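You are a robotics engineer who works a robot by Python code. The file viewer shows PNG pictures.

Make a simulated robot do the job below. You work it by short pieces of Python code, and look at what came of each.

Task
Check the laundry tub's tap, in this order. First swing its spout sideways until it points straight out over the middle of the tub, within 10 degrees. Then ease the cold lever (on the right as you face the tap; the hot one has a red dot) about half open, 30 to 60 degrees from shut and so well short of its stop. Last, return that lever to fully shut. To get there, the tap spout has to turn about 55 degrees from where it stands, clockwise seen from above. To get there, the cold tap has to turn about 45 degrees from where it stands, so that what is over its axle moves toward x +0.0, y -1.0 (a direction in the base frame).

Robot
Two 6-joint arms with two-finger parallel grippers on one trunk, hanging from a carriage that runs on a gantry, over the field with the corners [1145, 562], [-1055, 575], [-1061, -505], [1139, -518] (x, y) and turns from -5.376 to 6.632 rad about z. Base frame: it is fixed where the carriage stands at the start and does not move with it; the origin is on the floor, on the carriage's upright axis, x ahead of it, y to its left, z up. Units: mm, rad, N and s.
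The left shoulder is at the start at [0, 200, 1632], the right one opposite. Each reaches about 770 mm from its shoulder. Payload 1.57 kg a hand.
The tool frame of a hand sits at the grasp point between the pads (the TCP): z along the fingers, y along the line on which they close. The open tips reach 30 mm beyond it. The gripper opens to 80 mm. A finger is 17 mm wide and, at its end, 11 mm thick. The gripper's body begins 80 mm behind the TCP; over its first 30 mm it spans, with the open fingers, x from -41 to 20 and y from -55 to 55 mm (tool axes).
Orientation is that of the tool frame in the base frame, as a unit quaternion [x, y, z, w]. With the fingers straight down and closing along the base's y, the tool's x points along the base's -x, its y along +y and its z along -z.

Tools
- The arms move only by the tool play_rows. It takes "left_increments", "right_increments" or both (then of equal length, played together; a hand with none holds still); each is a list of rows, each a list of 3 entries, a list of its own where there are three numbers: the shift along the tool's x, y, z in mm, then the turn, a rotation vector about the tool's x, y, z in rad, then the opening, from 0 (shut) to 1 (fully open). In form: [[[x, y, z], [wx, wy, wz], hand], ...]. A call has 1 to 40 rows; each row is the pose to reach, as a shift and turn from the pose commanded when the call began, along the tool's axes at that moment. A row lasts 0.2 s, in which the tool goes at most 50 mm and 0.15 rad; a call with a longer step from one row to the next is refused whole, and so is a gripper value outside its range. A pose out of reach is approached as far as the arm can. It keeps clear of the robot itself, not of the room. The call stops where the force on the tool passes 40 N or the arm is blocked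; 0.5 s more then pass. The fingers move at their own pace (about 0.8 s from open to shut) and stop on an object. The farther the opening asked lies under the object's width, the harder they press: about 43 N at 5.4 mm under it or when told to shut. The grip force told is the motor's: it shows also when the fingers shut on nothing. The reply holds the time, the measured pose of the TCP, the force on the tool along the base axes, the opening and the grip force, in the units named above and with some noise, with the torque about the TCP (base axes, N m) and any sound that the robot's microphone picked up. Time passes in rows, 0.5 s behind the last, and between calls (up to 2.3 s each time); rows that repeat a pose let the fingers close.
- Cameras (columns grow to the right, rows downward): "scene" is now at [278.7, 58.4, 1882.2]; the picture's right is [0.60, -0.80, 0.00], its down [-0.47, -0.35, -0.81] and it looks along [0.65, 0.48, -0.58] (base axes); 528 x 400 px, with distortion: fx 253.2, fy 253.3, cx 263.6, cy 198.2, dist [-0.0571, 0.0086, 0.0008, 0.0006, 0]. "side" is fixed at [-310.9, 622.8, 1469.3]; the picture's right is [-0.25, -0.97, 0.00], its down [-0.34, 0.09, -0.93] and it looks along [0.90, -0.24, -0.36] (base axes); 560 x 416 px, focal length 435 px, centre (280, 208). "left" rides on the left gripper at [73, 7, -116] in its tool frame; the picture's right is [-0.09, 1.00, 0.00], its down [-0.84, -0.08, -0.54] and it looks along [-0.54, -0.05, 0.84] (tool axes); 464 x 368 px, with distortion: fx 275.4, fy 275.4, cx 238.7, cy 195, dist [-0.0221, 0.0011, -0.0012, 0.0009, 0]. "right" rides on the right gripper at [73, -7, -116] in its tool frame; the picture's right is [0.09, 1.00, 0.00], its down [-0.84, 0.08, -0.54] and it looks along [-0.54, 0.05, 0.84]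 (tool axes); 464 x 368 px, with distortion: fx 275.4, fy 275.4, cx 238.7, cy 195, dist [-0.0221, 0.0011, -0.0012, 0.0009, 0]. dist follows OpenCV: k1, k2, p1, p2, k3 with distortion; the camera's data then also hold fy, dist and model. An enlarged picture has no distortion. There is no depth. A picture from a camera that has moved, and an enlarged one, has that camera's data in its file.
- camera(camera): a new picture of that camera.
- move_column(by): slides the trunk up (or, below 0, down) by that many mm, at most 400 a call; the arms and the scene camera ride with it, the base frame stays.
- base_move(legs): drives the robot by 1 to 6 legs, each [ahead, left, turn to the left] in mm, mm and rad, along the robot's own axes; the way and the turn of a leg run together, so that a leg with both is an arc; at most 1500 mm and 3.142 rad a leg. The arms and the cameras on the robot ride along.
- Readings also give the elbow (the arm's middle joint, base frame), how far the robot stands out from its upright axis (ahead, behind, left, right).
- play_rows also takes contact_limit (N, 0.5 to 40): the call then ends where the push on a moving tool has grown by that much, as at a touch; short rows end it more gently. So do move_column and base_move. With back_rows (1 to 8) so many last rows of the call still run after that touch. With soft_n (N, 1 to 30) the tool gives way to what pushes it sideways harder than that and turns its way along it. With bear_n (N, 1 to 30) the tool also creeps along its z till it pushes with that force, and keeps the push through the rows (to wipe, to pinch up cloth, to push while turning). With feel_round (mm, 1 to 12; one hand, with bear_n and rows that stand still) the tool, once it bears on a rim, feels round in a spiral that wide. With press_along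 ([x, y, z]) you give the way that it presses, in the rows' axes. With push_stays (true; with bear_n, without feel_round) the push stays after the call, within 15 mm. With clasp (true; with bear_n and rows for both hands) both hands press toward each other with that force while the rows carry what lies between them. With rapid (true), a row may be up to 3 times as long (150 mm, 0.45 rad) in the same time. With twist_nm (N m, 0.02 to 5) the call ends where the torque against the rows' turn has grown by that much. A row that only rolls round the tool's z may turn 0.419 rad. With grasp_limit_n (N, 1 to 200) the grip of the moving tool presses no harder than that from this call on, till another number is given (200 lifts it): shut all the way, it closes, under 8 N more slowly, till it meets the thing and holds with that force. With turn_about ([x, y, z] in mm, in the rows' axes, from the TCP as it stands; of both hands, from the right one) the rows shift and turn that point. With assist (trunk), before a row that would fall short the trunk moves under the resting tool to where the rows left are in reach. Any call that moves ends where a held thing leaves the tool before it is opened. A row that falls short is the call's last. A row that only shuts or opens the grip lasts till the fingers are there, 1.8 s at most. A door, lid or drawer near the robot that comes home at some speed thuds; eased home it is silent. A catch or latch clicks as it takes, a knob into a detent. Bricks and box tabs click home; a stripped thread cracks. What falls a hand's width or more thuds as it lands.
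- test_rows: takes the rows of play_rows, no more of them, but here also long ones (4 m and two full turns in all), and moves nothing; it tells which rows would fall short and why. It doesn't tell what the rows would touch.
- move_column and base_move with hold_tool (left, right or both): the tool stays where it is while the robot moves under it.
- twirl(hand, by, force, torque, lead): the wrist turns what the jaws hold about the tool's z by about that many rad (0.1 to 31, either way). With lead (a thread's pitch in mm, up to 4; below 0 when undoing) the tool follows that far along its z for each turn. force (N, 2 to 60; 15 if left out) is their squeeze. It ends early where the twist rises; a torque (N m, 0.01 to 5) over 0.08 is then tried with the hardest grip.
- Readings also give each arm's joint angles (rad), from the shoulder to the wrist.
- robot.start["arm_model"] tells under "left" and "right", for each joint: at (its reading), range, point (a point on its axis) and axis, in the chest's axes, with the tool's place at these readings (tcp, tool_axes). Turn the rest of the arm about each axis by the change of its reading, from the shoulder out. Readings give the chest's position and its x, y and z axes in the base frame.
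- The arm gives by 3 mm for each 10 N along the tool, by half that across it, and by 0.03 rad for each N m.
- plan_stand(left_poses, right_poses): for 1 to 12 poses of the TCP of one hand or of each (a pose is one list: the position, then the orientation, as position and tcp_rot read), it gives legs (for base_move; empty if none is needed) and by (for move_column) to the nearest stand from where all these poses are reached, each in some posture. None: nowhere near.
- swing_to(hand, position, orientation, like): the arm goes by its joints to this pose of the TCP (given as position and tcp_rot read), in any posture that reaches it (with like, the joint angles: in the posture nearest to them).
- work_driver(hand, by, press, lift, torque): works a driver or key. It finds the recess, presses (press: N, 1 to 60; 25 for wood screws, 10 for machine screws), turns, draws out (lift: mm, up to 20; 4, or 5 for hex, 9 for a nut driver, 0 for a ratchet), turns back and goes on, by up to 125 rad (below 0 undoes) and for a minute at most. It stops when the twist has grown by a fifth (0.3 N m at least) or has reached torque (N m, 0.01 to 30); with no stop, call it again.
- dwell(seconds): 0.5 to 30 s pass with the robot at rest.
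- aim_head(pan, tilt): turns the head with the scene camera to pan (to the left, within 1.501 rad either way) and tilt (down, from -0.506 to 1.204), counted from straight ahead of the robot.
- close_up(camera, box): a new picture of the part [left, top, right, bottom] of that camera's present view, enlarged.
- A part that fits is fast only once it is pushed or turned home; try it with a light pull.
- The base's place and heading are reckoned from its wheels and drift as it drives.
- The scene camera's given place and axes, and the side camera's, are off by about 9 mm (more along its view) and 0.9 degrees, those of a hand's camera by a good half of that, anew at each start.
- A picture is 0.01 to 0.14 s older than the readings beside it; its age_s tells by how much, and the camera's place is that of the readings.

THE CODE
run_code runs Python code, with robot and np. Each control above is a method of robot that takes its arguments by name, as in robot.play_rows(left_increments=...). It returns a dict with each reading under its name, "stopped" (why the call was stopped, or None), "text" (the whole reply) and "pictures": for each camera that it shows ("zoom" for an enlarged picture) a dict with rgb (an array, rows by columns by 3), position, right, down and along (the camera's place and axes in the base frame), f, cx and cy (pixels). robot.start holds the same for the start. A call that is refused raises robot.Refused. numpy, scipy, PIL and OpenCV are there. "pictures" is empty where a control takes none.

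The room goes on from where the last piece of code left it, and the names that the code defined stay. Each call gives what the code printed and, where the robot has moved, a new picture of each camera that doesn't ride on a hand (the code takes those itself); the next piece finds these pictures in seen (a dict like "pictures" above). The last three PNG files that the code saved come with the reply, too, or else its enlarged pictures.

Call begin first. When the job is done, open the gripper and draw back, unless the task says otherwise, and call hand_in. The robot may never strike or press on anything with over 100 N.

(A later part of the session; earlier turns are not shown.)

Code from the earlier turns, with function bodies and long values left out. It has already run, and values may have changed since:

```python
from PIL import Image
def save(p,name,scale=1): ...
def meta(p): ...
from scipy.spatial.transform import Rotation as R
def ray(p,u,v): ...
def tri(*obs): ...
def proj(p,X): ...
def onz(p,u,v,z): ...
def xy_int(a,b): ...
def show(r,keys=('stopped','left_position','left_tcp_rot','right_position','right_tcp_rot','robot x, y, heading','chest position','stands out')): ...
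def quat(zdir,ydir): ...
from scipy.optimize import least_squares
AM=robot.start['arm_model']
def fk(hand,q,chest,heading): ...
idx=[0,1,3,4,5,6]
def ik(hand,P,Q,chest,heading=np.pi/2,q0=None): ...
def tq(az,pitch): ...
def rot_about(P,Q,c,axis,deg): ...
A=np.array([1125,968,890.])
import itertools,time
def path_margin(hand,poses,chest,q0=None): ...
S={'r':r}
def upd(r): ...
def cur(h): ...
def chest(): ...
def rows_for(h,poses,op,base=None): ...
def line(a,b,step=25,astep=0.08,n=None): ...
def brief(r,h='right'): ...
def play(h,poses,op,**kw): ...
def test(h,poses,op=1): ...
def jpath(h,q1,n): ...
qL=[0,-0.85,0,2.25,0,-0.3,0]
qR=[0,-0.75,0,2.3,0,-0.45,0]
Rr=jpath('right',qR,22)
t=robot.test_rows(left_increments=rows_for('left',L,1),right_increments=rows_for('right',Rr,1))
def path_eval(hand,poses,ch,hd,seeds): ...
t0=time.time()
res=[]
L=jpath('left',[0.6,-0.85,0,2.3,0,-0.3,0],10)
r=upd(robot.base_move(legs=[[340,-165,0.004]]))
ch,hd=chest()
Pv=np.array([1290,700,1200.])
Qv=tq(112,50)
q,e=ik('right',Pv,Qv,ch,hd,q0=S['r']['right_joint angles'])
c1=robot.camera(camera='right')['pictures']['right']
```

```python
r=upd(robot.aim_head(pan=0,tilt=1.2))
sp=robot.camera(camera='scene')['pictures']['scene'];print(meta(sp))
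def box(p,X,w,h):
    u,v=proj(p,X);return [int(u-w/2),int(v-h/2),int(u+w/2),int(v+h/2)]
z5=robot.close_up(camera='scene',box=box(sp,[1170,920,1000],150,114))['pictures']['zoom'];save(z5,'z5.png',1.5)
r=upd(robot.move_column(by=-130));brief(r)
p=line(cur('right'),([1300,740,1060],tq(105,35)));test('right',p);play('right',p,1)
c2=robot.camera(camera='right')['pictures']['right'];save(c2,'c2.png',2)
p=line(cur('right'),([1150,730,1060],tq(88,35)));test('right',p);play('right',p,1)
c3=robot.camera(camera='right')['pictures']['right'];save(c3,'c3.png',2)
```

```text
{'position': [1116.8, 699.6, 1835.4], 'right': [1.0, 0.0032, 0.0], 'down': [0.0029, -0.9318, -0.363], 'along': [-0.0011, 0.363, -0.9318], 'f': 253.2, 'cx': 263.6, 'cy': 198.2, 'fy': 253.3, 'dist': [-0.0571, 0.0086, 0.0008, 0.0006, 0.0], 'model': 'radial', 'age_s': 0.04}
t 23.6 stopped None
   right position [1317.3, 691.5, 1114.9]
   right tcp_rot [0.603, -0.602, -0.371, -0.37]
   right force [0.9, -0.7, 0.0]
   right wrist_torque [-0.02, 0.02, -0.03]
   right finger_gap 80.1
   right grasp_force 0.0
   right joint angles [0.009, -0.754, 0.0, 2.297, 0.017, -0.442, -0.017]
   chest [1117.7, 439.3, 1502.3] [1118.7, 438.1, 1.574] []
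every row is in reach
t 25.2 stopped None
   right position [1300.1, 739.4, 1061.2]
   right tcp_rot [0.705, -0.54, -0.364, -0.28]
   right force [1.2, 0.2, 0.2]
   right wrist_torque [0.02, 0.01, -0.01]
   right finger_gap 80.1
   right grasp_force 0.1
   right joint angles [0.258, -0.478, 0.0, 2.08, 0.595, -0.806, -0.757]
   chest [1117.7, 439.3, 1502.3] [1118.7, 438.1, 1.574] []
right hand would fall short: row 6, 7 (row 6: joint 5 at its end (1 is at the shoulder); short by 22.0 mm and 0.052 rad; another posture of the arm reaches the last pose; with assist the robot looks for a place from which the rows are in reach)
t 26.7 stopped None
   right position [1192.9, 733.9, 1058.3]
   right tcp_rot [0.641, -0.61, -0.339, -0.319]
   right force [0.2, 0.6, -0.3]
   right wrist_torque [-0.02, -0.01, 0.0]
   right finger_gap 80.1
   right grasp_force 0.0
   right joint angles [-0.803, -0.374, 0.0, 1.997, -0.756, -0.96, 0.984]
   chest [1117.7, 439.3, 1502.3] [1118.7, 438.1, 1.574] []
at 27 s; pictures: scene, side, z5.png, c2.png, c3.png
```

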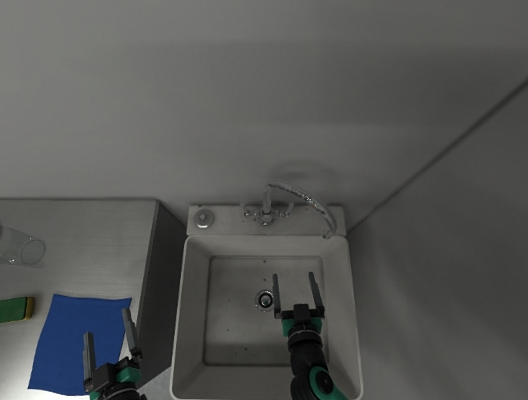

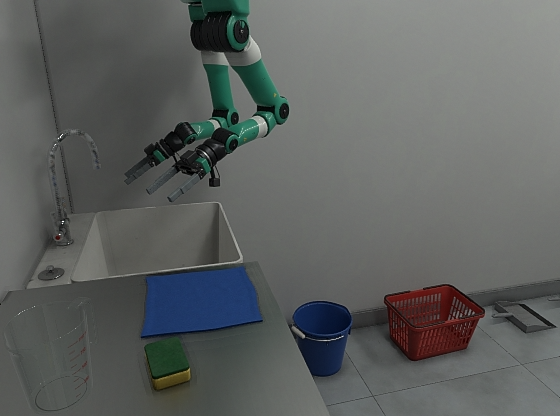

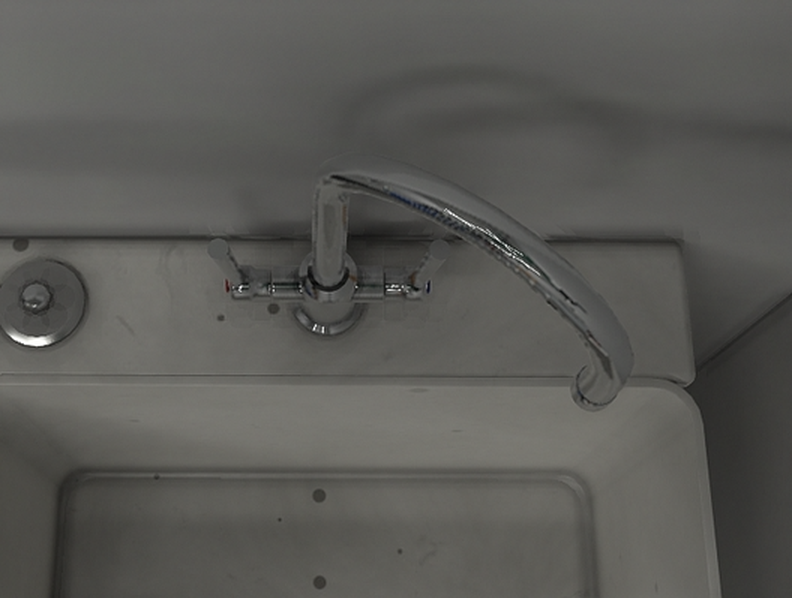

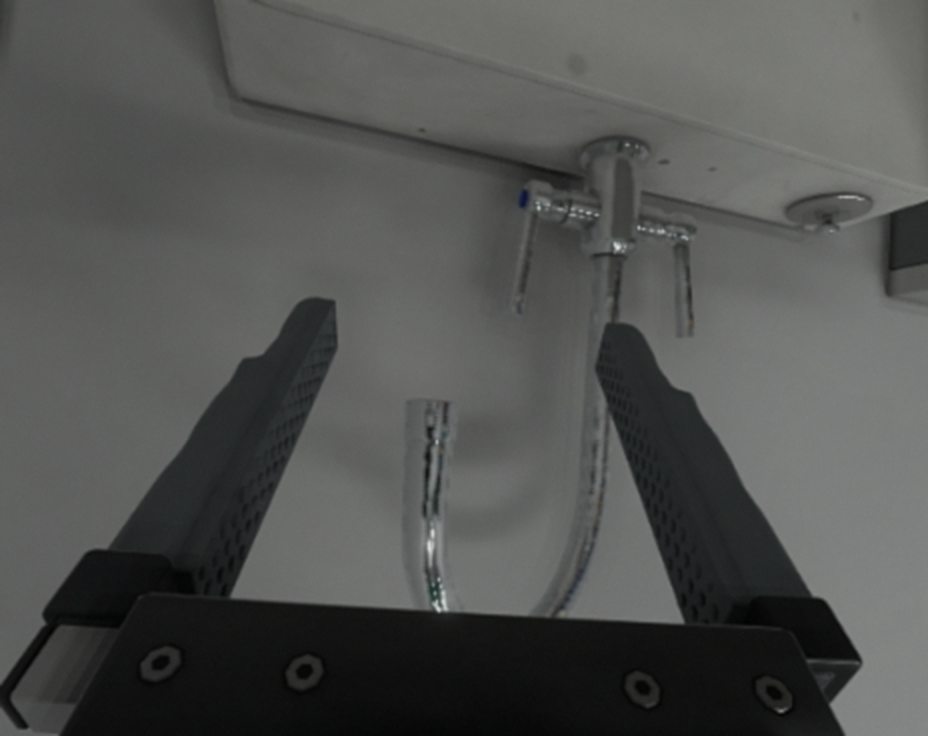

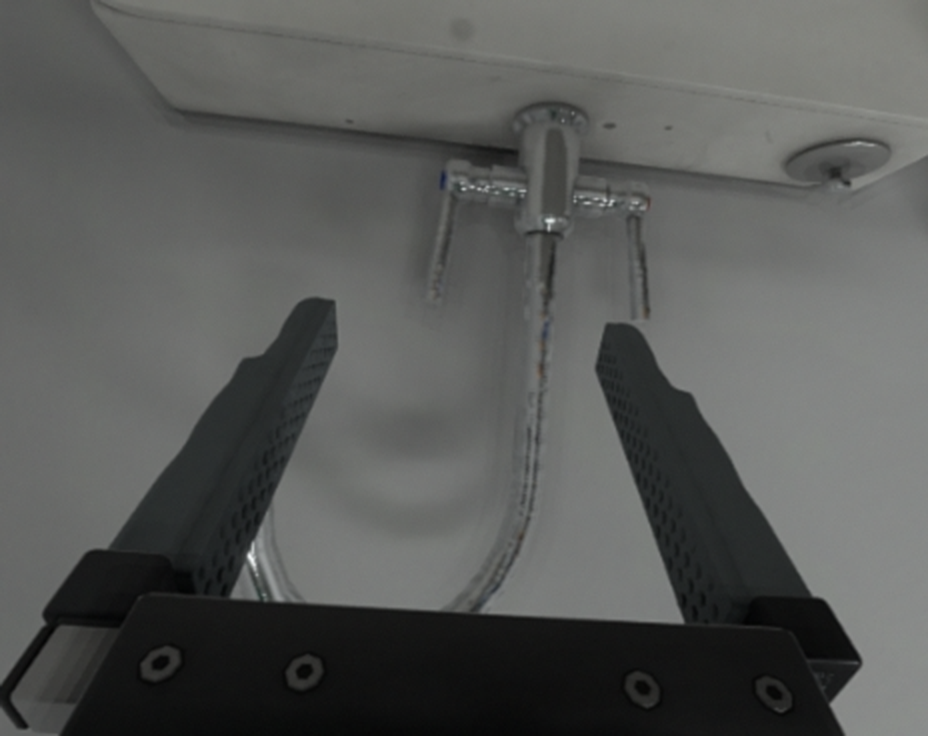

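```python
def o2(p,U,V,s=2): return (p,(U+.5)/s-.5,(V+.5)/s-.5)
obs={'outlet':[o2(c1,549,19),o2(c2,431,402),o2(z5,593,390,1.5)],
'cold top':[o2(c1,642,20),o2(c2,516,311),o2(c3,433,302),o2(z5,439,249,1.5)],
'hot top':[o2(c1,835,44),o2(c2,685,335),o2(c3,641,318),o2(z5,218,248,1.5)],
'collar':[o2(c2,610,256),o2(c3,543,234),o2(z5,328,275,1.5)],
'blue':[o2(c2,524,198),o2(c3,443,180),o2(z5,429,288,1.5)],
'base':[o2(c2,615,153),o2(c3,551,122),o2(z5,328,310,1.5)]}
for k,o in obs.items(): print(k,tri(*o),tri(*o[:-1]))
# check the hand camera against the finger tips
P,Q=cur('right');Rt=R.from_quat(Q)
for y in (-40,40):
    for x in (-8.5,8.5): print((x,y),((proj(c3,P+Rt.apply([x,y,30]))+.5)*2-.5).round())
```

```text
outlet (array([1285.2,  850.1, 1066.6]), [4.6, 2.4, 6.3]) (array([1286.9,  857. , 1065.9]), [1.0, 1.0])
cold top (array([1205.3,  958. ,  998.9]), [6.3, 3.0, 0.2, 7.9]) (array([1205.2,  970.4,  996.1]), [1.8, 2.2, 0.5])
hot top (array([1060.3,  961.9,  997.1]), [6.1, 4.2, 2.2, 11.1]) (array([1057. ,  974.6,  994.3]), [1.1, 1.2, 0.6])
collar (array([1133.2,  954.5,  947. ]), [5.9, 3.0, 8.8]) (array([1134.4,  963.9,  945.1]), [0.5, 0.5])
blue (array([1204.3,  951.7,  919.4]), [6.0, 0.9, 6.8]) (array([1204.8,  966.6,  914.3]), [0.3, 0.3])
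base (array([1134.8,  949.7,  872.7]), [8.1, 2.3, 10.3]) (array([1133.2,  968.3,  864.5]), [0.5, 0.5])
(-8.5, -40) [349. 341.]
(8.5, -40) [347. 288.]
(-8.5, 40) [611. 362.]
(8.5, 40) [624. 311.]
at 27 s; pictures: none, as the robot has not moved
```

```python
def adj(p,e):
    M=np.array([p['right'],p['down'],p['along']]).T
    M2=M@R.from_rotvec(e[3:]).as_matrix();q=dict(p)
    q['position']=np.array(p['position'])+M@e[:3];q['right'],q['down'],q['along']=M2.T
    return q
tips=[(P+Rt.apply([x,y,30]),o2(c3,U,V)) for x,y,U,V in [(-8.5,-40,337,347),(8.5,-40,335,298),(-8.5,40,597,369),(8.5,40,606,322)]]
def bundle(obs,tips):
    names=list(obs);X0=np.array([tri(*obs[n])[0] for n in names])
    def f(x):
        e=x[:6];es=x[6:12];Xs=x[12:].reshape(-1,3);out=[e[:3]/3.5,e[3:]/0.006,es[:3]/6,es[3:]/0.01]
        for n,X in zip(names,Xs):
            for p,u,v in obs[n]:
                head=p['position'][2]>1450
                out.append((proj(adj(p,es if head else e),X)-[u,v])/(2.0 if head else 1.0))
        for X,(p,u,v) in tips: out.append((proj(adj(p,e),X)-[u,v])/1.5)
        return np.concatenate(out)
    s=least_squares(f,np.r_[np.zeros(12),X0.ravel()],x_scale=np.r_[[1,1,1,.003,.003,.003]*2,np.ones(X0.size)])
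    print('hand',s.x[:6].round(4),'head',s.x[6:12].round(4),'rms',np.sqrt(np.mean(s.fun**2)).round(2))
    out={n:X for n,X in zip(names,s.x[12:].reshape(-1,3))}
    for n in names: print(n,out[n].round(1))
    return s.x[:6],s.x[6:12],out
eh,es,X=bundle(obs,tips)
d=X['outlet']-X['collar'];print(np.degrees(np.arctan2(d[1],d[0])),np.hypot(*d[:2]))
for uv in [(0,238),(684,240),(0,375),(690,382)]:
    o=o2(z5,*uv,1.5);print(onz(adj(z5,es),o[1],o[2],X['base'][2]-4))
```

```text
hand [ 3.1812e+00 -1.5659e+00 -3.0310e+00  4.1000e-03  5.7000e-03  3.1000e-03] head [ 0.2906 -1.2567 -0.4767  0.0099  0.0024  0.005 ] rms 0.47
outlet [1282.3  855.3 1062.2]
cold top [1200.5  965.5  992.8]
hot top [1053.2  967.4  991.8]
collar [1128.1  962.8  940.5]
blue [1200.3  961.8  910.9]
base [1129.2  959.5  862.9]
-34.87844976478793 187.92400696297415
[ 873.2 1017.3  858.9]
[1405.8 1014.5  858.9]
[882.5 909.8 858.9]
[1398.4  903.3  858.9]
at 27 s; pictures: none, as the robot has not moved
```

```python
o=o2(c1,190,250);oo,dd=ray(adj(c1,eh),o[1],o[2]);print('corner',oo+dd*(1028-oo[1])/dd[1])
oo,dd=ray(adj(seen['scene'],es),440,155);print('corner',oo+dd*(1028-oo[1])/dd[1])
ch,hd=chest()
AX=np.array([1128,963,0.]);G=np.array([1282.3,855.3,1092]);QG=tq(122,0)
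pre=G-R.from_quat(QG).apply([0,0,70])
qpre,e=ik('right',pre,QG,ch,hd,q0=[.4,0,0,1.2,-1.3,1,1.1]);print(qpre.round(2),e,fk('right',qpre,ch,hd)[2].round())
b=path_eval('right',[rot_about(G,QG,AX,[0,0,1],d) for d in np.linspace(0,-55,23)],ch,hd,[qpre]);print(b[0],b[1]);print(b[2].round(2))
q0=np.array(S['r']['right_joint angles'])
for k in np.linspace(0,1,11):
    p,M,pts=fk('right',q0+(qpre-q0)*k,ch,hd);print(p.round(),(p+M[:,2]*30).round(),pts[5].round())
```

```text
corner [1543.60411856 1028.         1176.65149408]
corner [1557.56481796 1028.         1176.96396571]
[ 0.64 -0.13  0.    1.39 -1.45  1.21  1.23] 8.644285161637284e-13 [[1317.  440. 1598.]
 [1317.  440. 1502.]
 [1310.  430. 1412.]
 [1313.  434. 1198.]
 [1349.  483. 1142.]
 [1439.  605. 1092.]
 [1402.  664. 1092.]]
0.46552120308027223 0.4414405233140879
[[ 0.36 -0.02  0.    1.26 -1.33  0.96  1.17]
 [ 0.32 -0.07  0.    1.32 -1.29  0.88  1.15]
 [ 0.28 -0.12  0.    1.37 -1.24  0.8   1.12]
 [ 0.22 -0.16  0.    1.41 -1.18  0.71  1.07]
 [ 0.16 -0.2   0.    1.45 -1.08  0.62  0.99]
 [ 0.08 -0.24  0.    1.48 -0.94  0.53  0.87]
 [-0.01 -0.26  0.    1.5  -0.72  0.44  0.67]
 [-0.11 -0.28  0.    1.51 -0.39  0.37  0.37]
 [-0.22 -0.3   0.    1.52  0.05  0.34 -0.05]
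 [-0.34 -0.3   0.    1.53  0.48  0.39 -0.45]
 [-0.46 -0.3   0.    1.52  0.8   0.48 -0.74]
 [-0.57 -0.29  0.    1.52  1.01  0.59 -0.92]
 [-0.67 -0.27  0.    1.5   1.15  0.71 -1.04]
 [-0.76 -0.24  0.    1.48  1.25  0.83 -1.11]
 [-0.84 -0.21  0.    1.45  1.32  0.94 -1.16]
 [-0.91 -0.17  0.    1.42  1.37  1.04 -1.2 ]
 [-0.96 -0.12  0.    1.37  1.41  1.13 -1.22]
 [-1.01 -0.08  0.    1.33  1.45  1.21 -1.23]
 [-1.05 -0.02  0.    1.27  1.47  1.29 -1.23]
 [-1.08  0.03  0.    1.2   1.5   1.36 -1.23]
 [-1.1   0.09  0.    1.13  1.52  1.43 -1.22]
 [-1.12  0.16  0.    1.04  1.54  1.49 -1.2 ]
 [-1.14  0.23  0.    0.94  1.56  1.54 -1.17]]
[1194.  734. 1060.] [1192.  758. 1043.] [1204.  548. 1187.]
[1203.  769. 1076.] [1201.  796. 1062.] [1217.  568. 1176.]
[1215.  798. 1091.] [1212.  826. 1081.] [1234.  586. 1166.]
[1229.  820. 1104.] [1225.  849. 1097.] [1254.  602. 1156.]
[1243.  835. 1114.] [1238.  864. 1110.] [1276.  615. 1146.]
[1257.  844. 1119.] [1251.  873. 1117.] [1301.  624. 1136.]
[1271.  846. 1120.] [1263.  875. 1119.] [1328.  629. 1127.]
[1284.  843. 1116.] [1275.  871. 1116.] [1356.  630. 1118.]
[1297.  833. 1110.] [1285.  861. 1110.] [1384.  626. 1109.]
[1309.  818. 1101.] [1295.  844. 1101.] [1412.  618. 1100.]
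[1319.  796. 1092.] [1303.  821. 1092.] [1439.  605. 1092.]
at 27 s; pictures: none, as the robot has not moved
```

```python
def spout_pts(ang,ax=AX,rad=188):
    d=np.array([np.cos(np.radians(ang)),np.sin(np.radians(ang)),0]);pts=[ax+[0,0,z] for z in range(860,1110,10)]
    pts+=[ax+d*rad/2*(1-np.cos(t))+[0,0,1108+rad/2*np.sin(t)] for t in np.linspace(0,np.pi,30)]
    pts+=[ax+d*rad+[0,0,z] for z in range(1060,1110,8)]
    return np.array(pts)
def hand_clear(P,Q,pts,gap=80):
    L=R.from_quat(Q).inv().apply(pts-np.array(P))
    boxes=[([-9,gap/2,-80],[9,gap/2+14,30]),([-9,-gap/2-14,-80],[9,-gap/2,30]),([-41,-55,-110],[20,55,-80]),([-45,-45,-270],[45,45,-110]),([50,-30,-145],[95,20,-100])]
    return [round(float(np.linalg.norm(np.maximum(np.maximum(np.array(a)-L,L-np.array(b)),0),axis=1).min()),0) for a,b in boxes]
qa,e=ik('right',[1317,690,1092],tq(90,30),ch,hd,q0=[0,-.6,0,2.1,0,-.5,0]);print(qa.round(2),e)
qb,e=ik('right',[1317,720,1092],tq(90,0),ch,hd,q0=[0,-.6,0,2.1,0,.3,0]);print(qb.round(2),e)
pa=jpath('right',qa,12)
print(min(min(hand_clear(P,Q,spout_pts(-35))) for P,Q in pa))
t=test('right',pa)
if 'every row' in t['text']:
    play('right',pa,1)
    pb=jpath('right',qb,12);print(min(min(hand_clear(P,Q,spout_pts(-35))) for P,Q in pb));t=test('right',pb)
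    if 'every row' in t['text']: play('right',pb,1)
pc=line(cur('right'),(pre,QG),step=10,astep=0.035);print(min(min(hand_clear(P,Q,spout_pts(-35))) for P,Q in pc));t=test('right',pc)
```

```text
[-0.   -0.73  0.    2.23 -0.01 -0.45  0.01] 8.15843973306311e-14
[-0.   -0.58  0.    1.67  0.01  0.48 -0.01] 8.881784197001252e-14
95.0
every row is in reach
t 29.7 stopped None
   right position [1317.0, 690.5, 1093.6]
   right tcp_rot [0.615, -0.611, -0.353, -0.352]
   right force [0.3, -0.7, -0.5]
   right wrist_torque [-0.01, 0.02, -0.05]
   right finger_gap 80.1
   right grasp_force 0.0
   right joint angles [0.019, -0.728, 0.0, 2.244, 0.04, -0.475, -0.047]
   chest [1117.7, 439.3, 1502.3] [1118.7, 438.1, 1.574] []
103.0
every row is in reach
t 32.5 stopped None
   right position [1318.5, 719.7, 1092.7]
   right tcp_rot [-0.498, 0.503, 0.499, 0.5]
   right force [-0.1, 0.1, 0.2]
   right wrist_torque [0.02, -0.01, 0.0]
   right finger_gap 80.1
   right grasp_force 0.2
   right joint angles [-0.017, -0.581, 0.0, 1.674, 0.059, 0.478, -0.051]
   chest [1117.7, 439.3, 1502.3] [1118.7, 438.1, 1.574] []
56.0
every row is in reach
at 33 s; pictures: scene, side
```

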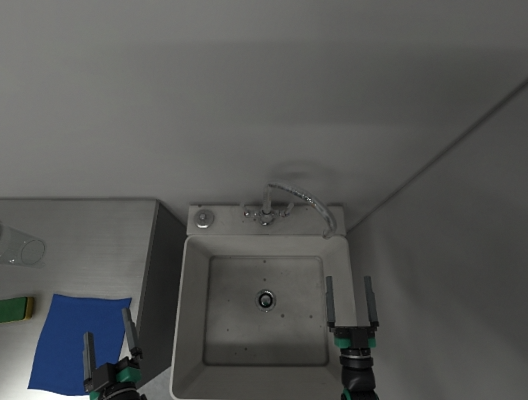

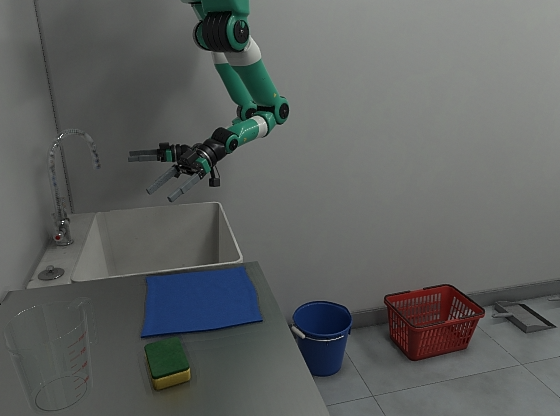

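```python
play('right',pc,1)
from PIL import ImageDraw
def mark(p,pts,name,s=2,e=None):
    im=Image.fromarray(p['rgb']).resize((p['rgb'].shape[1]*s,p['rgb'].shape[0]*s),Image.LANCZOS);d=ImageDraw.Draw(im)
    pp=adj(p,e) if e is not None else p
    for Xp in pts:
        u,v=(proj(pp,Xp)+.5)*s-.5;d.ellipse([u-2,v-2,u+2,v+2],fill=(255,0,0))
    im.save(name)
c4=robot.camera(camera='right')['pictures']['right'];mark(c4,list(spout_pts(-34.9)[::2])+[X['outlet']],'c4.png',e=eh)
```

```text
t 36.3 stopped None
   right position [1318.1, 795.1, 1090.7]
   right tcp_rot [-0.618, 0.341, 0.619, 0.345]
   right force [1.4, 0.4, 0.1]
   right wrist_torque [0.02, 0.02, 0.0]
   right finger_gap 80.1
   right grasp_force 0.1
   right joint angles [0.634, -0.136, 0.0, 1.379, -1.44, 1.213, 1.216]
   chest [1117.7, 439.3, 1502.3] [1118.7, 438.1, 1.574] []
at 36 s; pictures: scene, side, c4.png
```

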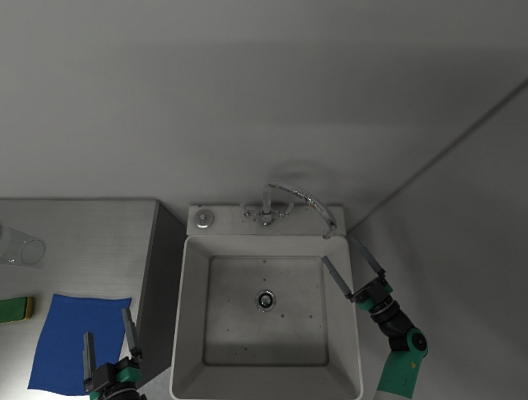

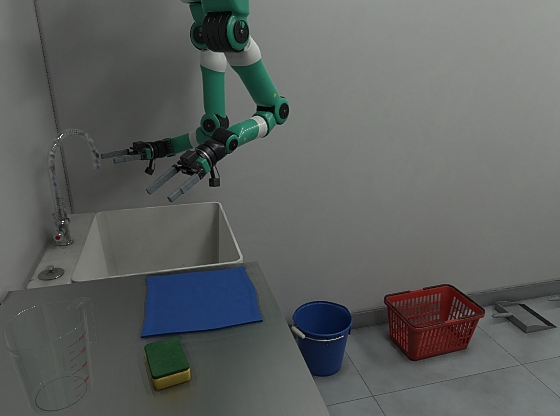

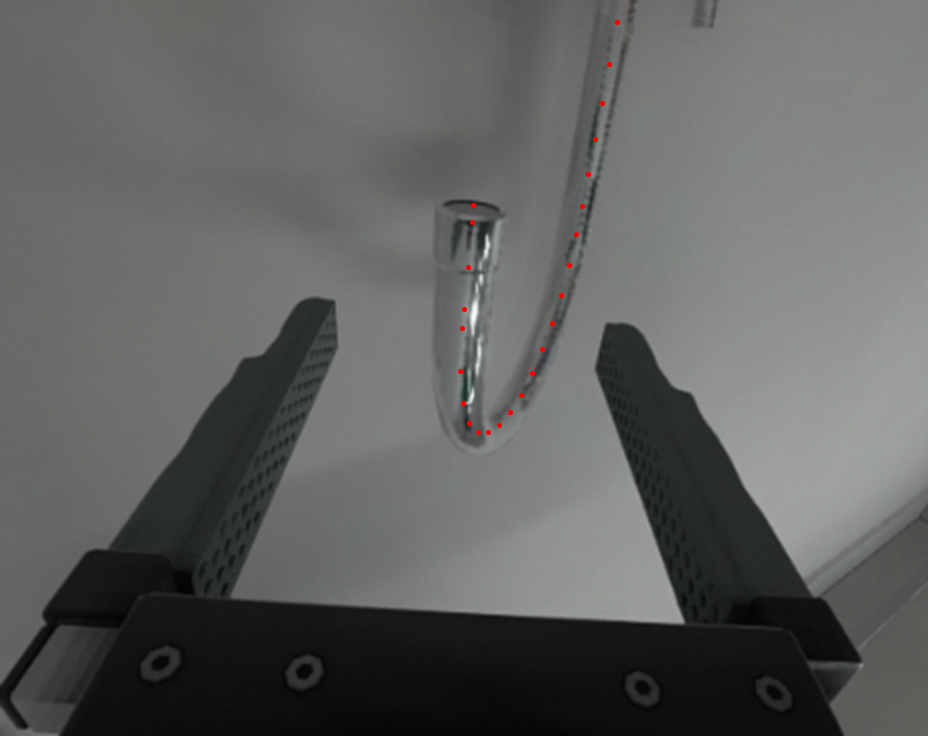

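```python
G=np.array([1282.3,855.3,1094])
r=play('right',line(cur('right'),(G,QG),step=6),0.7,contact_limit=8)
if r['stopped'] is None:
    r=play('right',[cur('right')]*8,[0.45,0.35,0,0,0,0,0,0],grasp_limit_n=15)
c5=robot.camera(camera='right')['pictures']['right'];mark(c5,[X['outlet']],'c5.png',e=eh)
```

```text
t 39.5 stopped None
   right position [1282.8, 855.5, 1094.2]
   right tcp_rot [0.619, -0.344, -0.618, -0.341]
   right force [0.6, 0.0, -0.8]
   right wrist_torque [0.01, 0.0, 0.04]
   right finger_gap 55.9
   right grasp_force 0.1
   right joint angles [0.365, -0.024, 0.0, 1.292, -1.353, 0.956, 1.203]
   chest [1117.7, 439.3, 1502.3] [1118.7, 438.1, 1.574] []
t 43.1 stopped None
   right position [1282.7, 855.1, 1095.6]
   right tcp_rot [0.62, -0.343, -0.618, -0.341]
   right force [-0.5, -0.2, 0.3]
   right wrist_torque [-0.04, -0.02, 0.04]
   right finger_gap 22.6
   right grasp_force 13.1
   right joint angles [0.365, -0.023, 0.0, 1.292, -1.354, 0.955, 1.204]
   chest [1117.7, 439.3, 1502.3] [1118.7, 438.1, 1.574] []
at 43 s; pictures: scene, side, c5.png
```

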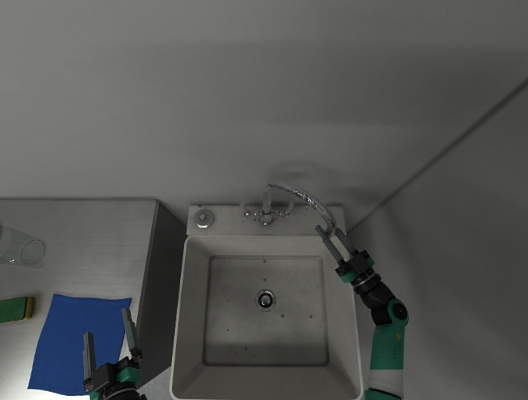

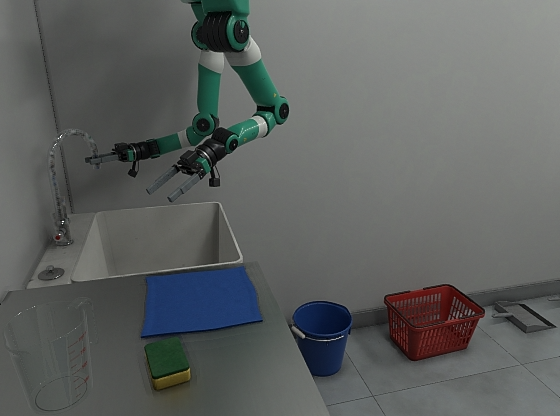

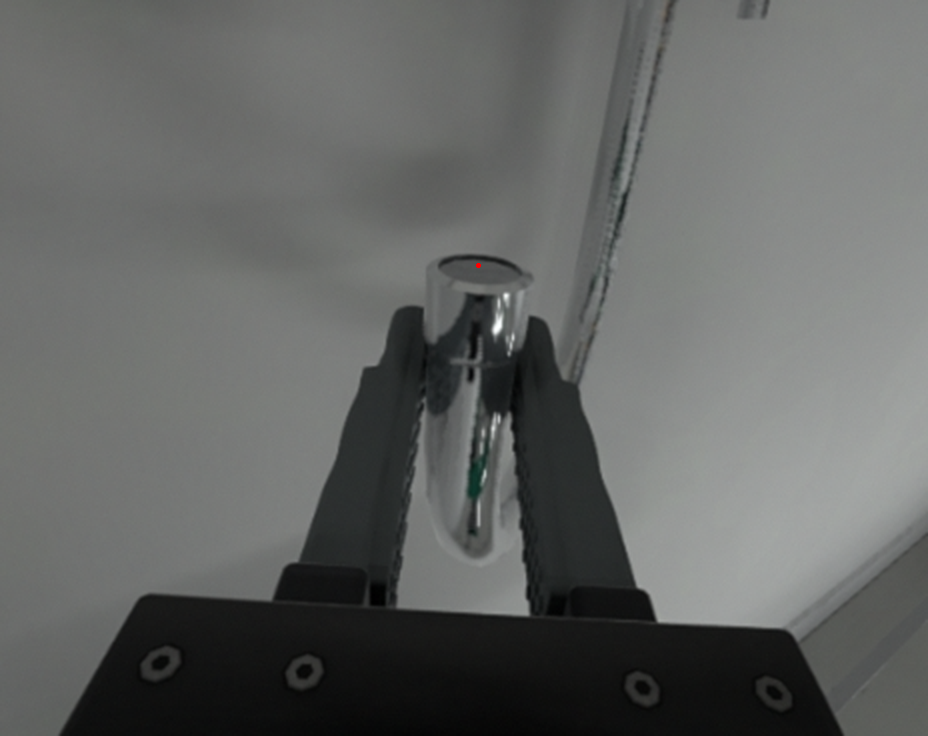

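```python
G0,QG0=cur('right')
def arc(d0,d1,n): return [rot_about(G0,QG0,AX,[0,0,1],d) for d in np.linspace(d0,d1,n+1)[1:]]
p=arc(0,-12,14);p+=[p[-1]]*2;test('right',p,0)
r=play('right',p,0,contact_limit=20)
```

```text
every row is in reach
t 46.5 stopped None
   right position [1257.7, 826.6, 1096.6]
   right tcp_rot [0.58, -0.407, -0.578, -0.406]
   right force [0.6, 0.0, 3.0]
   right wrist_torque [-0.04, 0.03, -0.16]
   right finger_gap 22.6
   right grasp_force 13.6
   right joint angles [0.101, -0.232, 0.0, 1.492, -1.011, 0.536, 0.939]
   chest [1117.8, 439.4, 1502.3] [1118.7, 438.1, 1.574] []
at 47 s; pictures: scene, side
```

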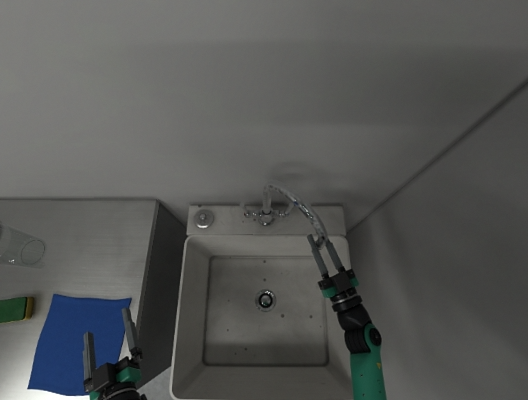

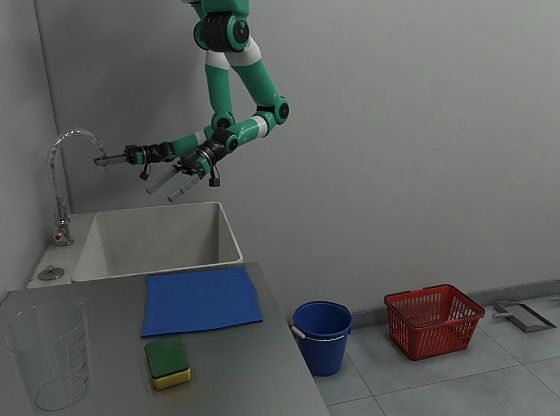

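```python
p=arc(-12,-32,36);p+=[p[-1]]*2;t=test('right',p,0)
r=play('right',p,0,contact_limit=20)
if r['stopped'] is None:
    p=arc(-32,-55.2,30);p+=[p[-1]]*3;t=test('right',p,0)
    if 'every row' in t['text']: r=play('right',p,0,contact_limit=20)
sp=robot.camera(camera='scene')['pictures']['scene']
z6=robot.close_up(camera='scene',box=box(sp,[1128,830,950],220,166))['pictures']['zoom'];save(z6,'z6.png',1.5)
```

```text
every row is in reach
t 54.3 stopped None
   right position [1201.5, 790.2, 1094.9]
   right tcp_rot [0.503, -0.499, -0.502, -0.497]
   right force [-0.4, 2.2, 4.3]
   right wrist_torque [-0.05, -0.01, -0.13]
   right finger_gap 22.6
   right grasp_force 13.4
   right joint angles [-0.735, -0.255, 0.0, 1.508, 1.239, 0.782, -1.117]
   chest [1117.7, 439.6, 1502.3] [1118.7, 438.1, 1.574] []
every row is in reach
t 61.1 stopped None
   right position [1127.7, 774.2, 1094.5]
   right tcp_rot [-0.391, 0.591, 0.389, 0.588]
   right force [-0.1, 2.9, -0.2]
   right wrist_torque [-0.01, 0.01, -0.06]
   right finger_gap 22.6
   right grasp_force 13.4
   right joint angles [-1.138, 0.223, 0.0, 0.969, 1.566, 1.543, -1.19]
   chest [1117.7, 439.6, 1502.3] [1118.7, 438.1, 1.574] []
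at 61 s; pictures: scene, side, z6.png
```

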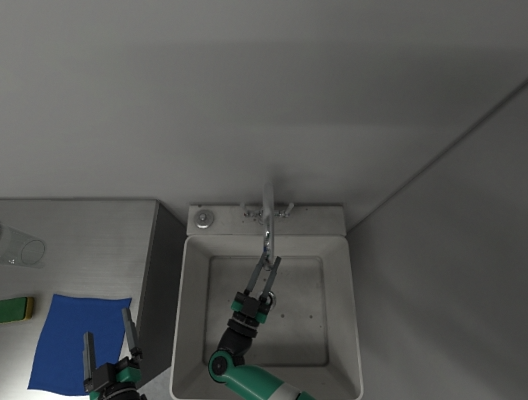

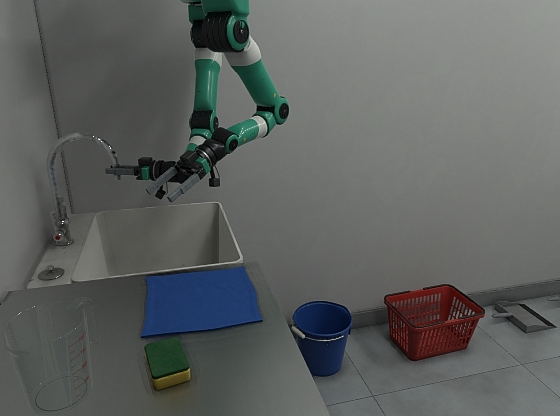

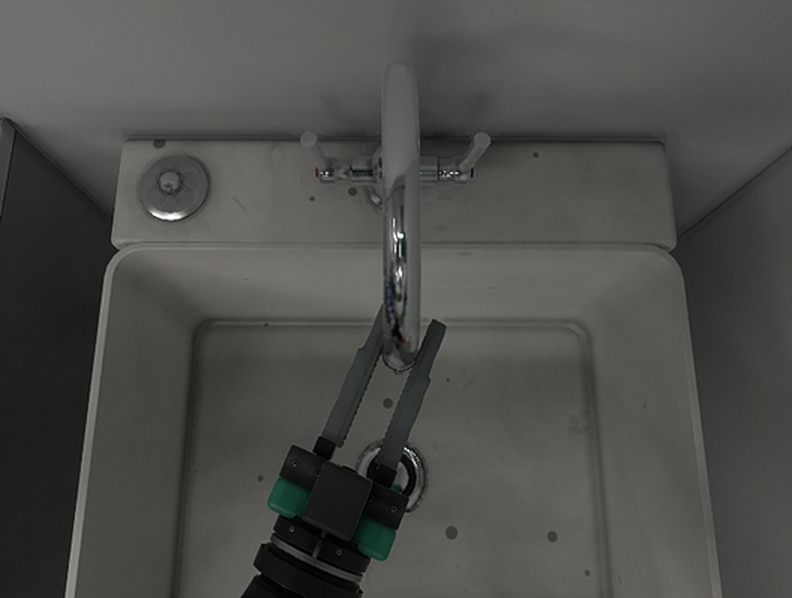

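```python
r=play('right',[cur('right')]*4,[0.4,0.6,0.8,0.8])
P,Q=cur('right')
p=line((P,Q),(P-R.from_quat(Q).apply([0,0,85]),Q),step=10);t=test('right',p,.8)
r=play('right',p,0.8)
ch,hd=chest()
qb,e=ik('right',[1317,700,1110],tq(90,0),ch,hd,q0=[0,-.6,0,2.1,0,.3,0]);print(qb.round(2),e)
pb=line(cur('right'),([1317,700,1110],tq(90,0)),n=30)
print([min(hand_clear(P,Q,spout_pts(-90))) for P,Q in pb]);t=test('right',pb)
```

```text
t 63.1 stopped None
   right position [1128.5, 772.5, 1094.3]
   right tcp_rot [-0.391, 0.591, 0.39, 0.588]
   right force [-0.4, 0.3, -0.4]
   right wrist_torque [-0.01, 0.01, 0.01]
   right finger_gap 63.9
   right grasp_force 0.0
   right joint angles [-1.14, 0.222, 0.0, 0.97, 1.566, 1.545, -1.192]
   chest [1117.7, 439.3, 1502.3] [1118.7, 438.1, 1.574] []
every row is in reach
t 65.3 stopped None
   right position [1094.2, 694.9, 1095.8]
   right tcp_rot [-0.391, 0.592, 0.388, 0.588]
   right force [0.2, 0.5, 0.2]
   right wrist_torque [-0.03, 0.01, 0.04]
   right finger_gap 63.9
   right grasp_force 0.0
   right joint angles [-1.414, 0.258, 0.0, 0.92, 1.67, 1.798, -1.166]
   chest [1117.7, 439.2, 1502.3] [1118.7, 438.1, 1.574] []
[-0.01 -0.67  0.    1.78  0.02  0.46 -0.02] 3.6194986980501027e-13
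[64.0, 58.0, 53.0, 49.0, 45.0, 42.0, 40.0, 38.0, 36.0, 35.0, 36.0, 37.0, 40.0, 44.0, 48.0, 53.0, 59.0, 64.0, 70.0, 76.0, 83.0, 89.0, 95.0, 102.0, 109.0, 115.0, 122.0, 129.0, 135.0, 142.0]
every row is in reach
at 65 s; pictures: scene, side
```

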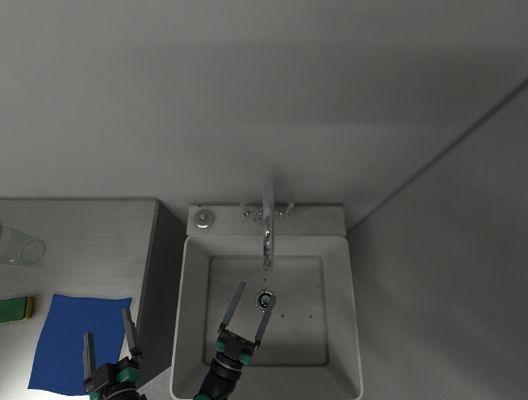

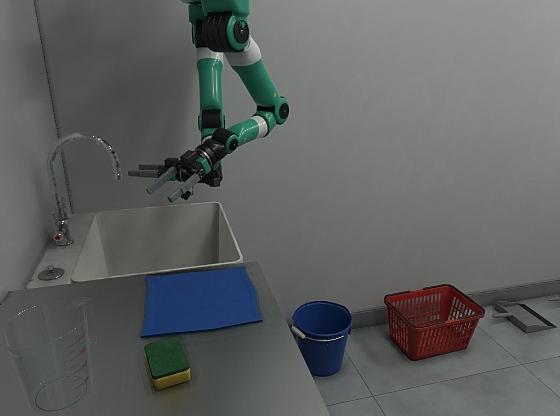

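```python
r=play('right',pb,0.8)
L=jpath('left',[0.6,-0.95,0,2.35,0,0.35,0],12);t=test('left',L)
if 'every row' in t['text']: play('left',L,1)
SB=[30,180,124,250]
ref=robot.close_up(camera='side',box=SB)['pictures']['zoom'];save(ref,'ref.png',1.5)
def lever_pose(hub,az,pitch,rr=64,tilt=7):
    u=np.array([np.sin(np.radians(tilt)),0,np.cos(np.radians(tilt))])
    z=R.from_quat(tq(az,pitch)).as_matrix()[:,2];y=np.cross(u,z)
    return np.array(hub)+u*rr,quat(z,y)
hub=np.array([1191,963,911.])
res=[]
for cx,cy,cz,h in itertools.product([1020,1060],[548],[1340,1370,1400],[90,100,110]):
    ch=np.array([cx,cy,cz],float)
    for az,p in [(122,30),(122,38),(128,35)]:
        Pg,Qg=lever_pose(hub,az,p)
        poses=[(Pg-R.from_quat(Qg).apply([0,0,k]),Qg) for k in (70,35)]+[rot_about(Pg,Qg,hub,[1,0,0],d) for d in np.linspace(0,48,7)]
        b=path_eval('right',poses,ch,np.radians(h),[[0.3,0,0,1.8,-2.2,1.1,2.1]])
        if b:
            pts=fk('right',b[2][-1],ch,np.radians(h))[2]
            res.append((round(b[0]-b[1],2),round(b[0],2),round(b[1],2),cx,cy,cz,h,az,p,b[2][[0,2,-1]].round(2).tolist(),pts[5].round().tolist(),min(min(hand_clear(P,Q,spout_pts(-90),40)) for P,Q in poses)))
for x in sorted(res,reverse=True)[:10]: print(x)
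```

```text
t 72.0 stopped None
   right position [1316.6, 700.5, 1110.3]
   right tcp_rot [-0.498, 0.501, 0.501, 0.5]
   right force [0.3, -0.1, 0.1]
   right wrist_torque [0.01, -0.02, 0.02]
   right finger_gap 63.9
   right grasp_force 0.1
   right joint angles [-0.012, -0.663, 0.0, 1.778, 0.042, 0.459, -0.031]
   chest [1117.7, 439.3, 1502.5] [1118.7, 438.1, 1.574] []
every row is in reach
t 75.2 stopped None
   left position [792.9, 621.3, 1265.0]
   left tcp_rot [-0.566, 0.298, 0.681, 0.355]
   left force [-0.3, -1.0, 0.2]
   left wrist_torque [-0.02, -0.02, -0.01]
   left finger_gap 79.9
   left grasp_force 0.1
   left joint angles [-0.375, -0.942, 0.0, 2.344, 1.251, 1.035, -1.264]
   chest [1117.7, 439.3, 1502.7] [1118.7, 438.1, 1.574] []
(np.float64(0.21), np.float64(0.54), np.float64(0.32), 1020, 548, 1400, 90, 128, 35, [[0.52, -0.03, 0.0, 1.94, -2.28, 1.47, 2.2], [0.33, 0.05, 0.0, 1.68, -2.32, 1.21, 2.18], [0.49, -0.02, 0.0, 0.97, -1.15, 1.19, 0.48]], [1312.0, 723.0, 932.0], 26.0)
(np.float64(0.17), np.float64(0.47), np.float64(0.3), 1020, 548, 1400, 110, 122, 30, [[1.12, -0.29, 0.0, 2.1, -2.14, 1.49, 2.02], [0.83, -0.22, 0.0, 1.89, -2.2, 1.17, 2.07], [1.08, -0.12, 0.0, 0.91, -1.17, 1.48, 0.44]], [1302.0, 722.0, 906.0], 26.0)
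(np.float64(0.17), np.float64(0.47), np.float64(0.3), 1020, 548, 1400, 100, 128, 35, [[0.78, -0.12, 0.0, 2.03, -2.24, 1.54, 2.15], [0.56, -0.06, 0.0, 1.8, -2.3, 1.26, 2.16], [0.77, -0.12, 0.0, 1.07, -1.23, 1.28, 0.53]], [1312.0, 723.0, 932.0], 26.0)
(np.float64(0.15), np.float64(0.5), np.float64(0.34), 1020, 548, 1370, 90, 122, 30, [[0.52, -0.11, 0.0, 2.07, -2.25, 1.38, 2.28], [0.32, -0.02, 0.0, 1.82, -2.31, 1.13, 2.29], [0.44, -0.06, 0.0, 1.03, -1.0, 1.2, 0.5]], [1302.0, 722.0, 906.0], 26.0)
(np.float64(0.14), np.float64(0.45), np.float64(0.32), 1020, 548, 1370, 90, 128, 35, [[0.52, 0.0, 0.0, 2.04, -2.28, 1.55, 2.3], [0.33, 0.06, 0.0, 1.8, -2.35, 1.3, 2.28], [0.49, -0.11, 0.0, 1.22, -1.21, 1.13, 0.65]], [1312.0, 723.0, 932.0], 26.0)
(np.float64(0.11), np.float64(0.47), np.float64(0.36), 1060, 548, 1400, 100, 128, 35, [[0.62, -0.18, 0.0, 2.1, -2.31, 1.42, 2.24], [0.41, -0.1, 0.0, 1.84, -2.37, 1.16, 2.27], [0.55, -0.18, 0.0, 1.13, -1.07, 1.11, 0.44]], [1312.0, 723.0, 932.0], 26.0)
(np.float64(0.11), np.float64(0.38), np.float64(0.27), 1020, 548, 1400, 110, 128, 35, [[1.08, -0.18, 0.0, 2.1, -2.2, 1.63, 2.08], [0.83, -0.14, 0.0, 1.89, -2.27, 1.33, 2.09], [1.13, -0.18, 0.0, 1.13, -1.34, 1.42, 0.56]], [1312.0, 723.0, 932.0], 26.0)
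(np.float64(0.1), np.float64(0.43), np.float64(0.33), 1020, 548, 1400, 100, 122, 30, [[0.8, -0.22, 0.0, 2.04, -2.18, 1.37, 2.11], [0.55, -0.13, 0.0, 1.81, -2.24, 1.1, 2.14], [0.73, -0.04, 0.0, 0.83, -1.04, 1.37, 0.38]], [1302.0, 722.0, 906.0], 26.0)
(np.float64(0.1), np.float64(0.41), np.float64(0.32), 1020, 548, 1370, 100, 122, 30, [[0.8, -0.21, 0.0, 2.15, -2.2, 1.45, 2.22], [0.55, -0.13, 0.0, 1.93, -2.28, 1.18, 2.25], [0.73, -0.15, 0.0, 1.13, -1.08, 1.28, 0.55]], [1302.0, 722.0, 906.0], 26.0)
(np.float64(0.1), np.float64(0.39), np.float64(0.29), 1020, 548, 1370, 100, 128, 35, [[0.78, -0.09, 0.0, 2.14, -2.24, 1.62, 2.25], [0.56, -0.05, 0.0, 1.92, -2.33, 1.35, 2.25], [0.77, -0.2, 0.0, 1.31, -1.28, 1.23, 0.68]], [1312.0, 723.0, 932.0], 26.0)
at 75 s; pictures: scene, side, ref.png
```

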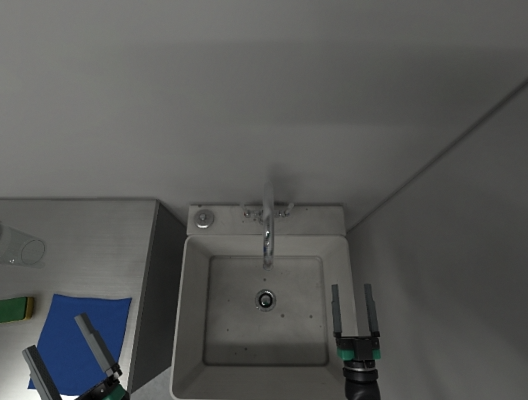

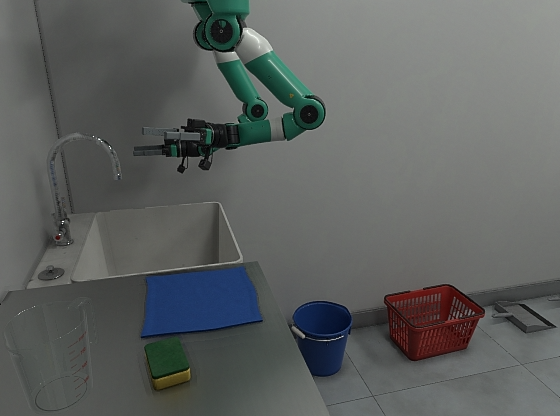

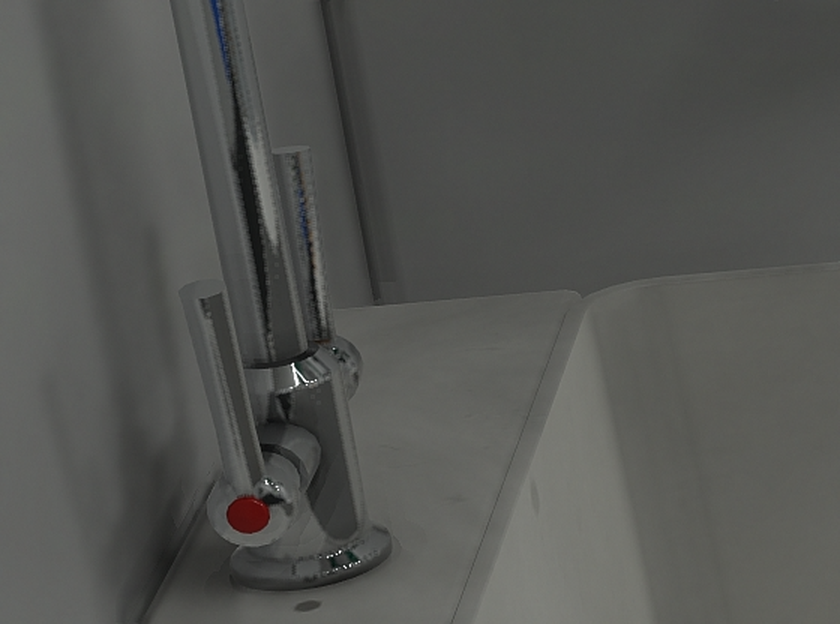

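```python
r=upd(robot.base_move(legs=[[0,98,0]]));brief(r)
ch,hd=chest()
Pg,Qg=lever_pose(hub,128,35)
Ppre=Pg-R.from_quat(Qg).apply([0,0,100])
stand=np.array([1020,548,1400.])
Pw=Ppre-stand+ch;print(Pw)
qw,e=ik('right',Pw,Qg,ch,hd,q0=[0.52,-0.03,0.0,1.94,-2.28,1.47,2.2]);print(qw.round(2),e)
pw=jpath('right',qw,30)
print(np.array([p for p,_ in pw])[::3].round());print([min(hand_clear(P,Q,spout_pts(-90))) for P,Q in pw])
pw2=line(cur('right'),(Pw,Qg),n=30);print([min(hand_clear(P,Q,spout_pts(-90))) for P,Q in pw2]);t=test('right',pw2,.55)
b=path_eval('right',pw2,ch,hd,[S['r']['right_joint angles']]);print(b[2][::3].round(2))
```

```text
t 76.6 stopped None
   right position [1218.5, 699.9, 1109.8]
   right tcp_rot [-0.496, 0.502, 0.502, 0.5]
   right force [-0.1, 0.2, 0.4]
   right wrist_torque [0.01, 0.0, -0.03]
   right finger_gap 63.9
   right grasp_force 0.1
   right joint angles [0.002, -0.663, 0.0, 1.777, 0.003, 0.461, 0.002]
   chest [1018.4, 439.5, 1502.5] [1018.5, 440.6, 1.57] []
[1247.63167359  789.94993803 1134.38059734]
[ 0.61 -0.04  0.    2.03 -2.24  1.58  2.2 ] 3.7784920110959846e-13
[[1216.  710. 1128.]
 [1204.  729. 1176.]
 [1186.  742. 1214.]
 [1166.  749. 1240.]
 [1147.  755. 1251.]
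 [1134.  762. 1247.]
 [1131.  770. 1231.]
 [1142.  779. 1206.]
 [1169.  788. 1177.]
 [1212.  792. 1150.]]
[49.0, 44.0, 42.0, 42.0, 46.0, 52.0, 58.0, 64.0, 70.0, 76.0, 81.0, 81.0, 79.0, 77.0, 75.0, 69.0, 61.0, 53.0, 44.0, 34.0, 25.0, 21.0, 26.0, 24.0, 12.0, 8.0, 13.0, 23.0, 40.0, 58.0]
[57.0, 56.0, 55.0, 53.0, 52.0, 51.0, 51.0, 50.0, 49.0, 49.0, 48.0, 48.0, 48.0, 47.0, 47.0, 48.0, 48.0, 48.0, 48.0, 49.0, 50.0, 50.0, 51.0, 52.0, 53.0, 53.0, 54.0, 56.0, 57.0, 58.0]
every row is in reach
[[ 0.14 -0.67  0.    1.8  -0.36  0.44  0.33]
 [ 0.42 -0.65  0.    1.88 -1.14  0.55  1.03]
 [ 0.56 -0.62  0.    1.95 -1.5   0.69  1.36]
 [ 0.63 -0.57  0.    2.01 -1.72  0.82  1.57]
 [ 0.66 -0.52  0.    2.05 -1.88  0.93  1.73]
 [ 0.67 -0.45  0.    2.08 -2.    1.05  1.86]
 [ 0.67 -0.37  0.    2.1  -2.08  1.17  1.97]
 [ 0.66 -0.29  0.    2.1  -2.15  1.29  2.05]
 [ 0.64 -0.2   0.    2.09 -2.19  1.41  2.12]
 [ 0.63 -0.1   0.    2.06 -2.22  1.52  2.17]]
at 77 s; pictures: scene, side
```

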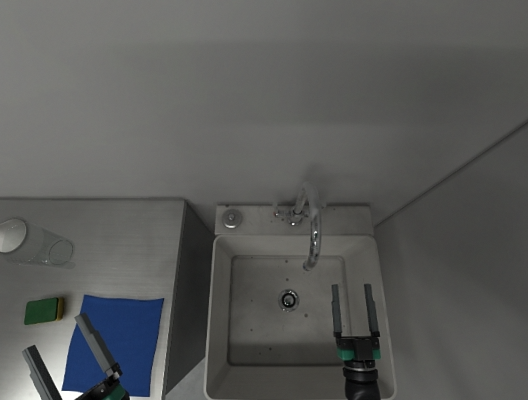

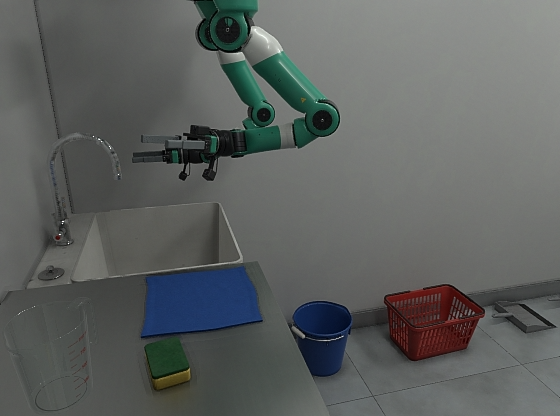

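```python
r=play('right',pw2,0.55)
if r['stopped'] is None:
    r=upd(robot.base_move(legs=[[106,0,0]],contact_limit=10));brief(r)
if r['stopped'] is None:
    r=upd(robot.move_column(by=-102,contact_limit=10));brief(r)
c6=robot.camera(camera='right')['pictures']['right'];mark(c6,[X[k] for k in X]+[hub,Pg],'c6.png',e=eh)
```

```text
t 82.9 stopped None
   right position [1246.4, 790.2, 1134.8]
   right tcp_rot [0.772, -0.437, -0.426, -0.178]
   right force [0.1, -0.3, -0.1]
   right wrist_torque [-0.03, 0.0, -0.02]
   right finger_gap 43.7
   right grasp_force 0.2
   right joint angles [0.606, -0.04, 0.0, 2.033, -2.246, 1.581, 2.206]
   chest [1018.0, 439.6, 1502.8] [1018.1, 440.6, 1.57] []
t 85.6 stopped None
   right position [1246.2, 897.4, 1135.0]
   right tcp_rot [0.773, -0.437, -0.424, -0.178]
   right force [-0.7, 0.4, 0.2]
   right wrist_torque [-0.02, 0.0, -0.04]
   right finger_gap 43.7
   right grasp_force 0.0
   right joint angles [0.606, -0.038, 0.0, 2.033, -2.248, 1.581, 2.206]
   chest [1017.4, 545.7, 1502.6] [1015.4, 547.4, 1.575] []
t 92.5 stopped None
   right position [1245.5, 897.6, 1033.4]
   right tcp_rot [0.773, -0.437, -0.424, -0.178]
   right force [0.5, -0.3, 0.9]
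   right wrist_torque [-0.01, -0.01, 0.01]
   right finger_gap 43.7
   right grasp_force 0.2
   right joint angles [0.604, -0.04, 0.0, 2.033, -2.248, 1.581, 2.208]
   chest [1017.9, 546.8, 1400.5] [1015.4, 547.2, 1.575] []
at 93 s; pictures: scene, side, c6.png
```

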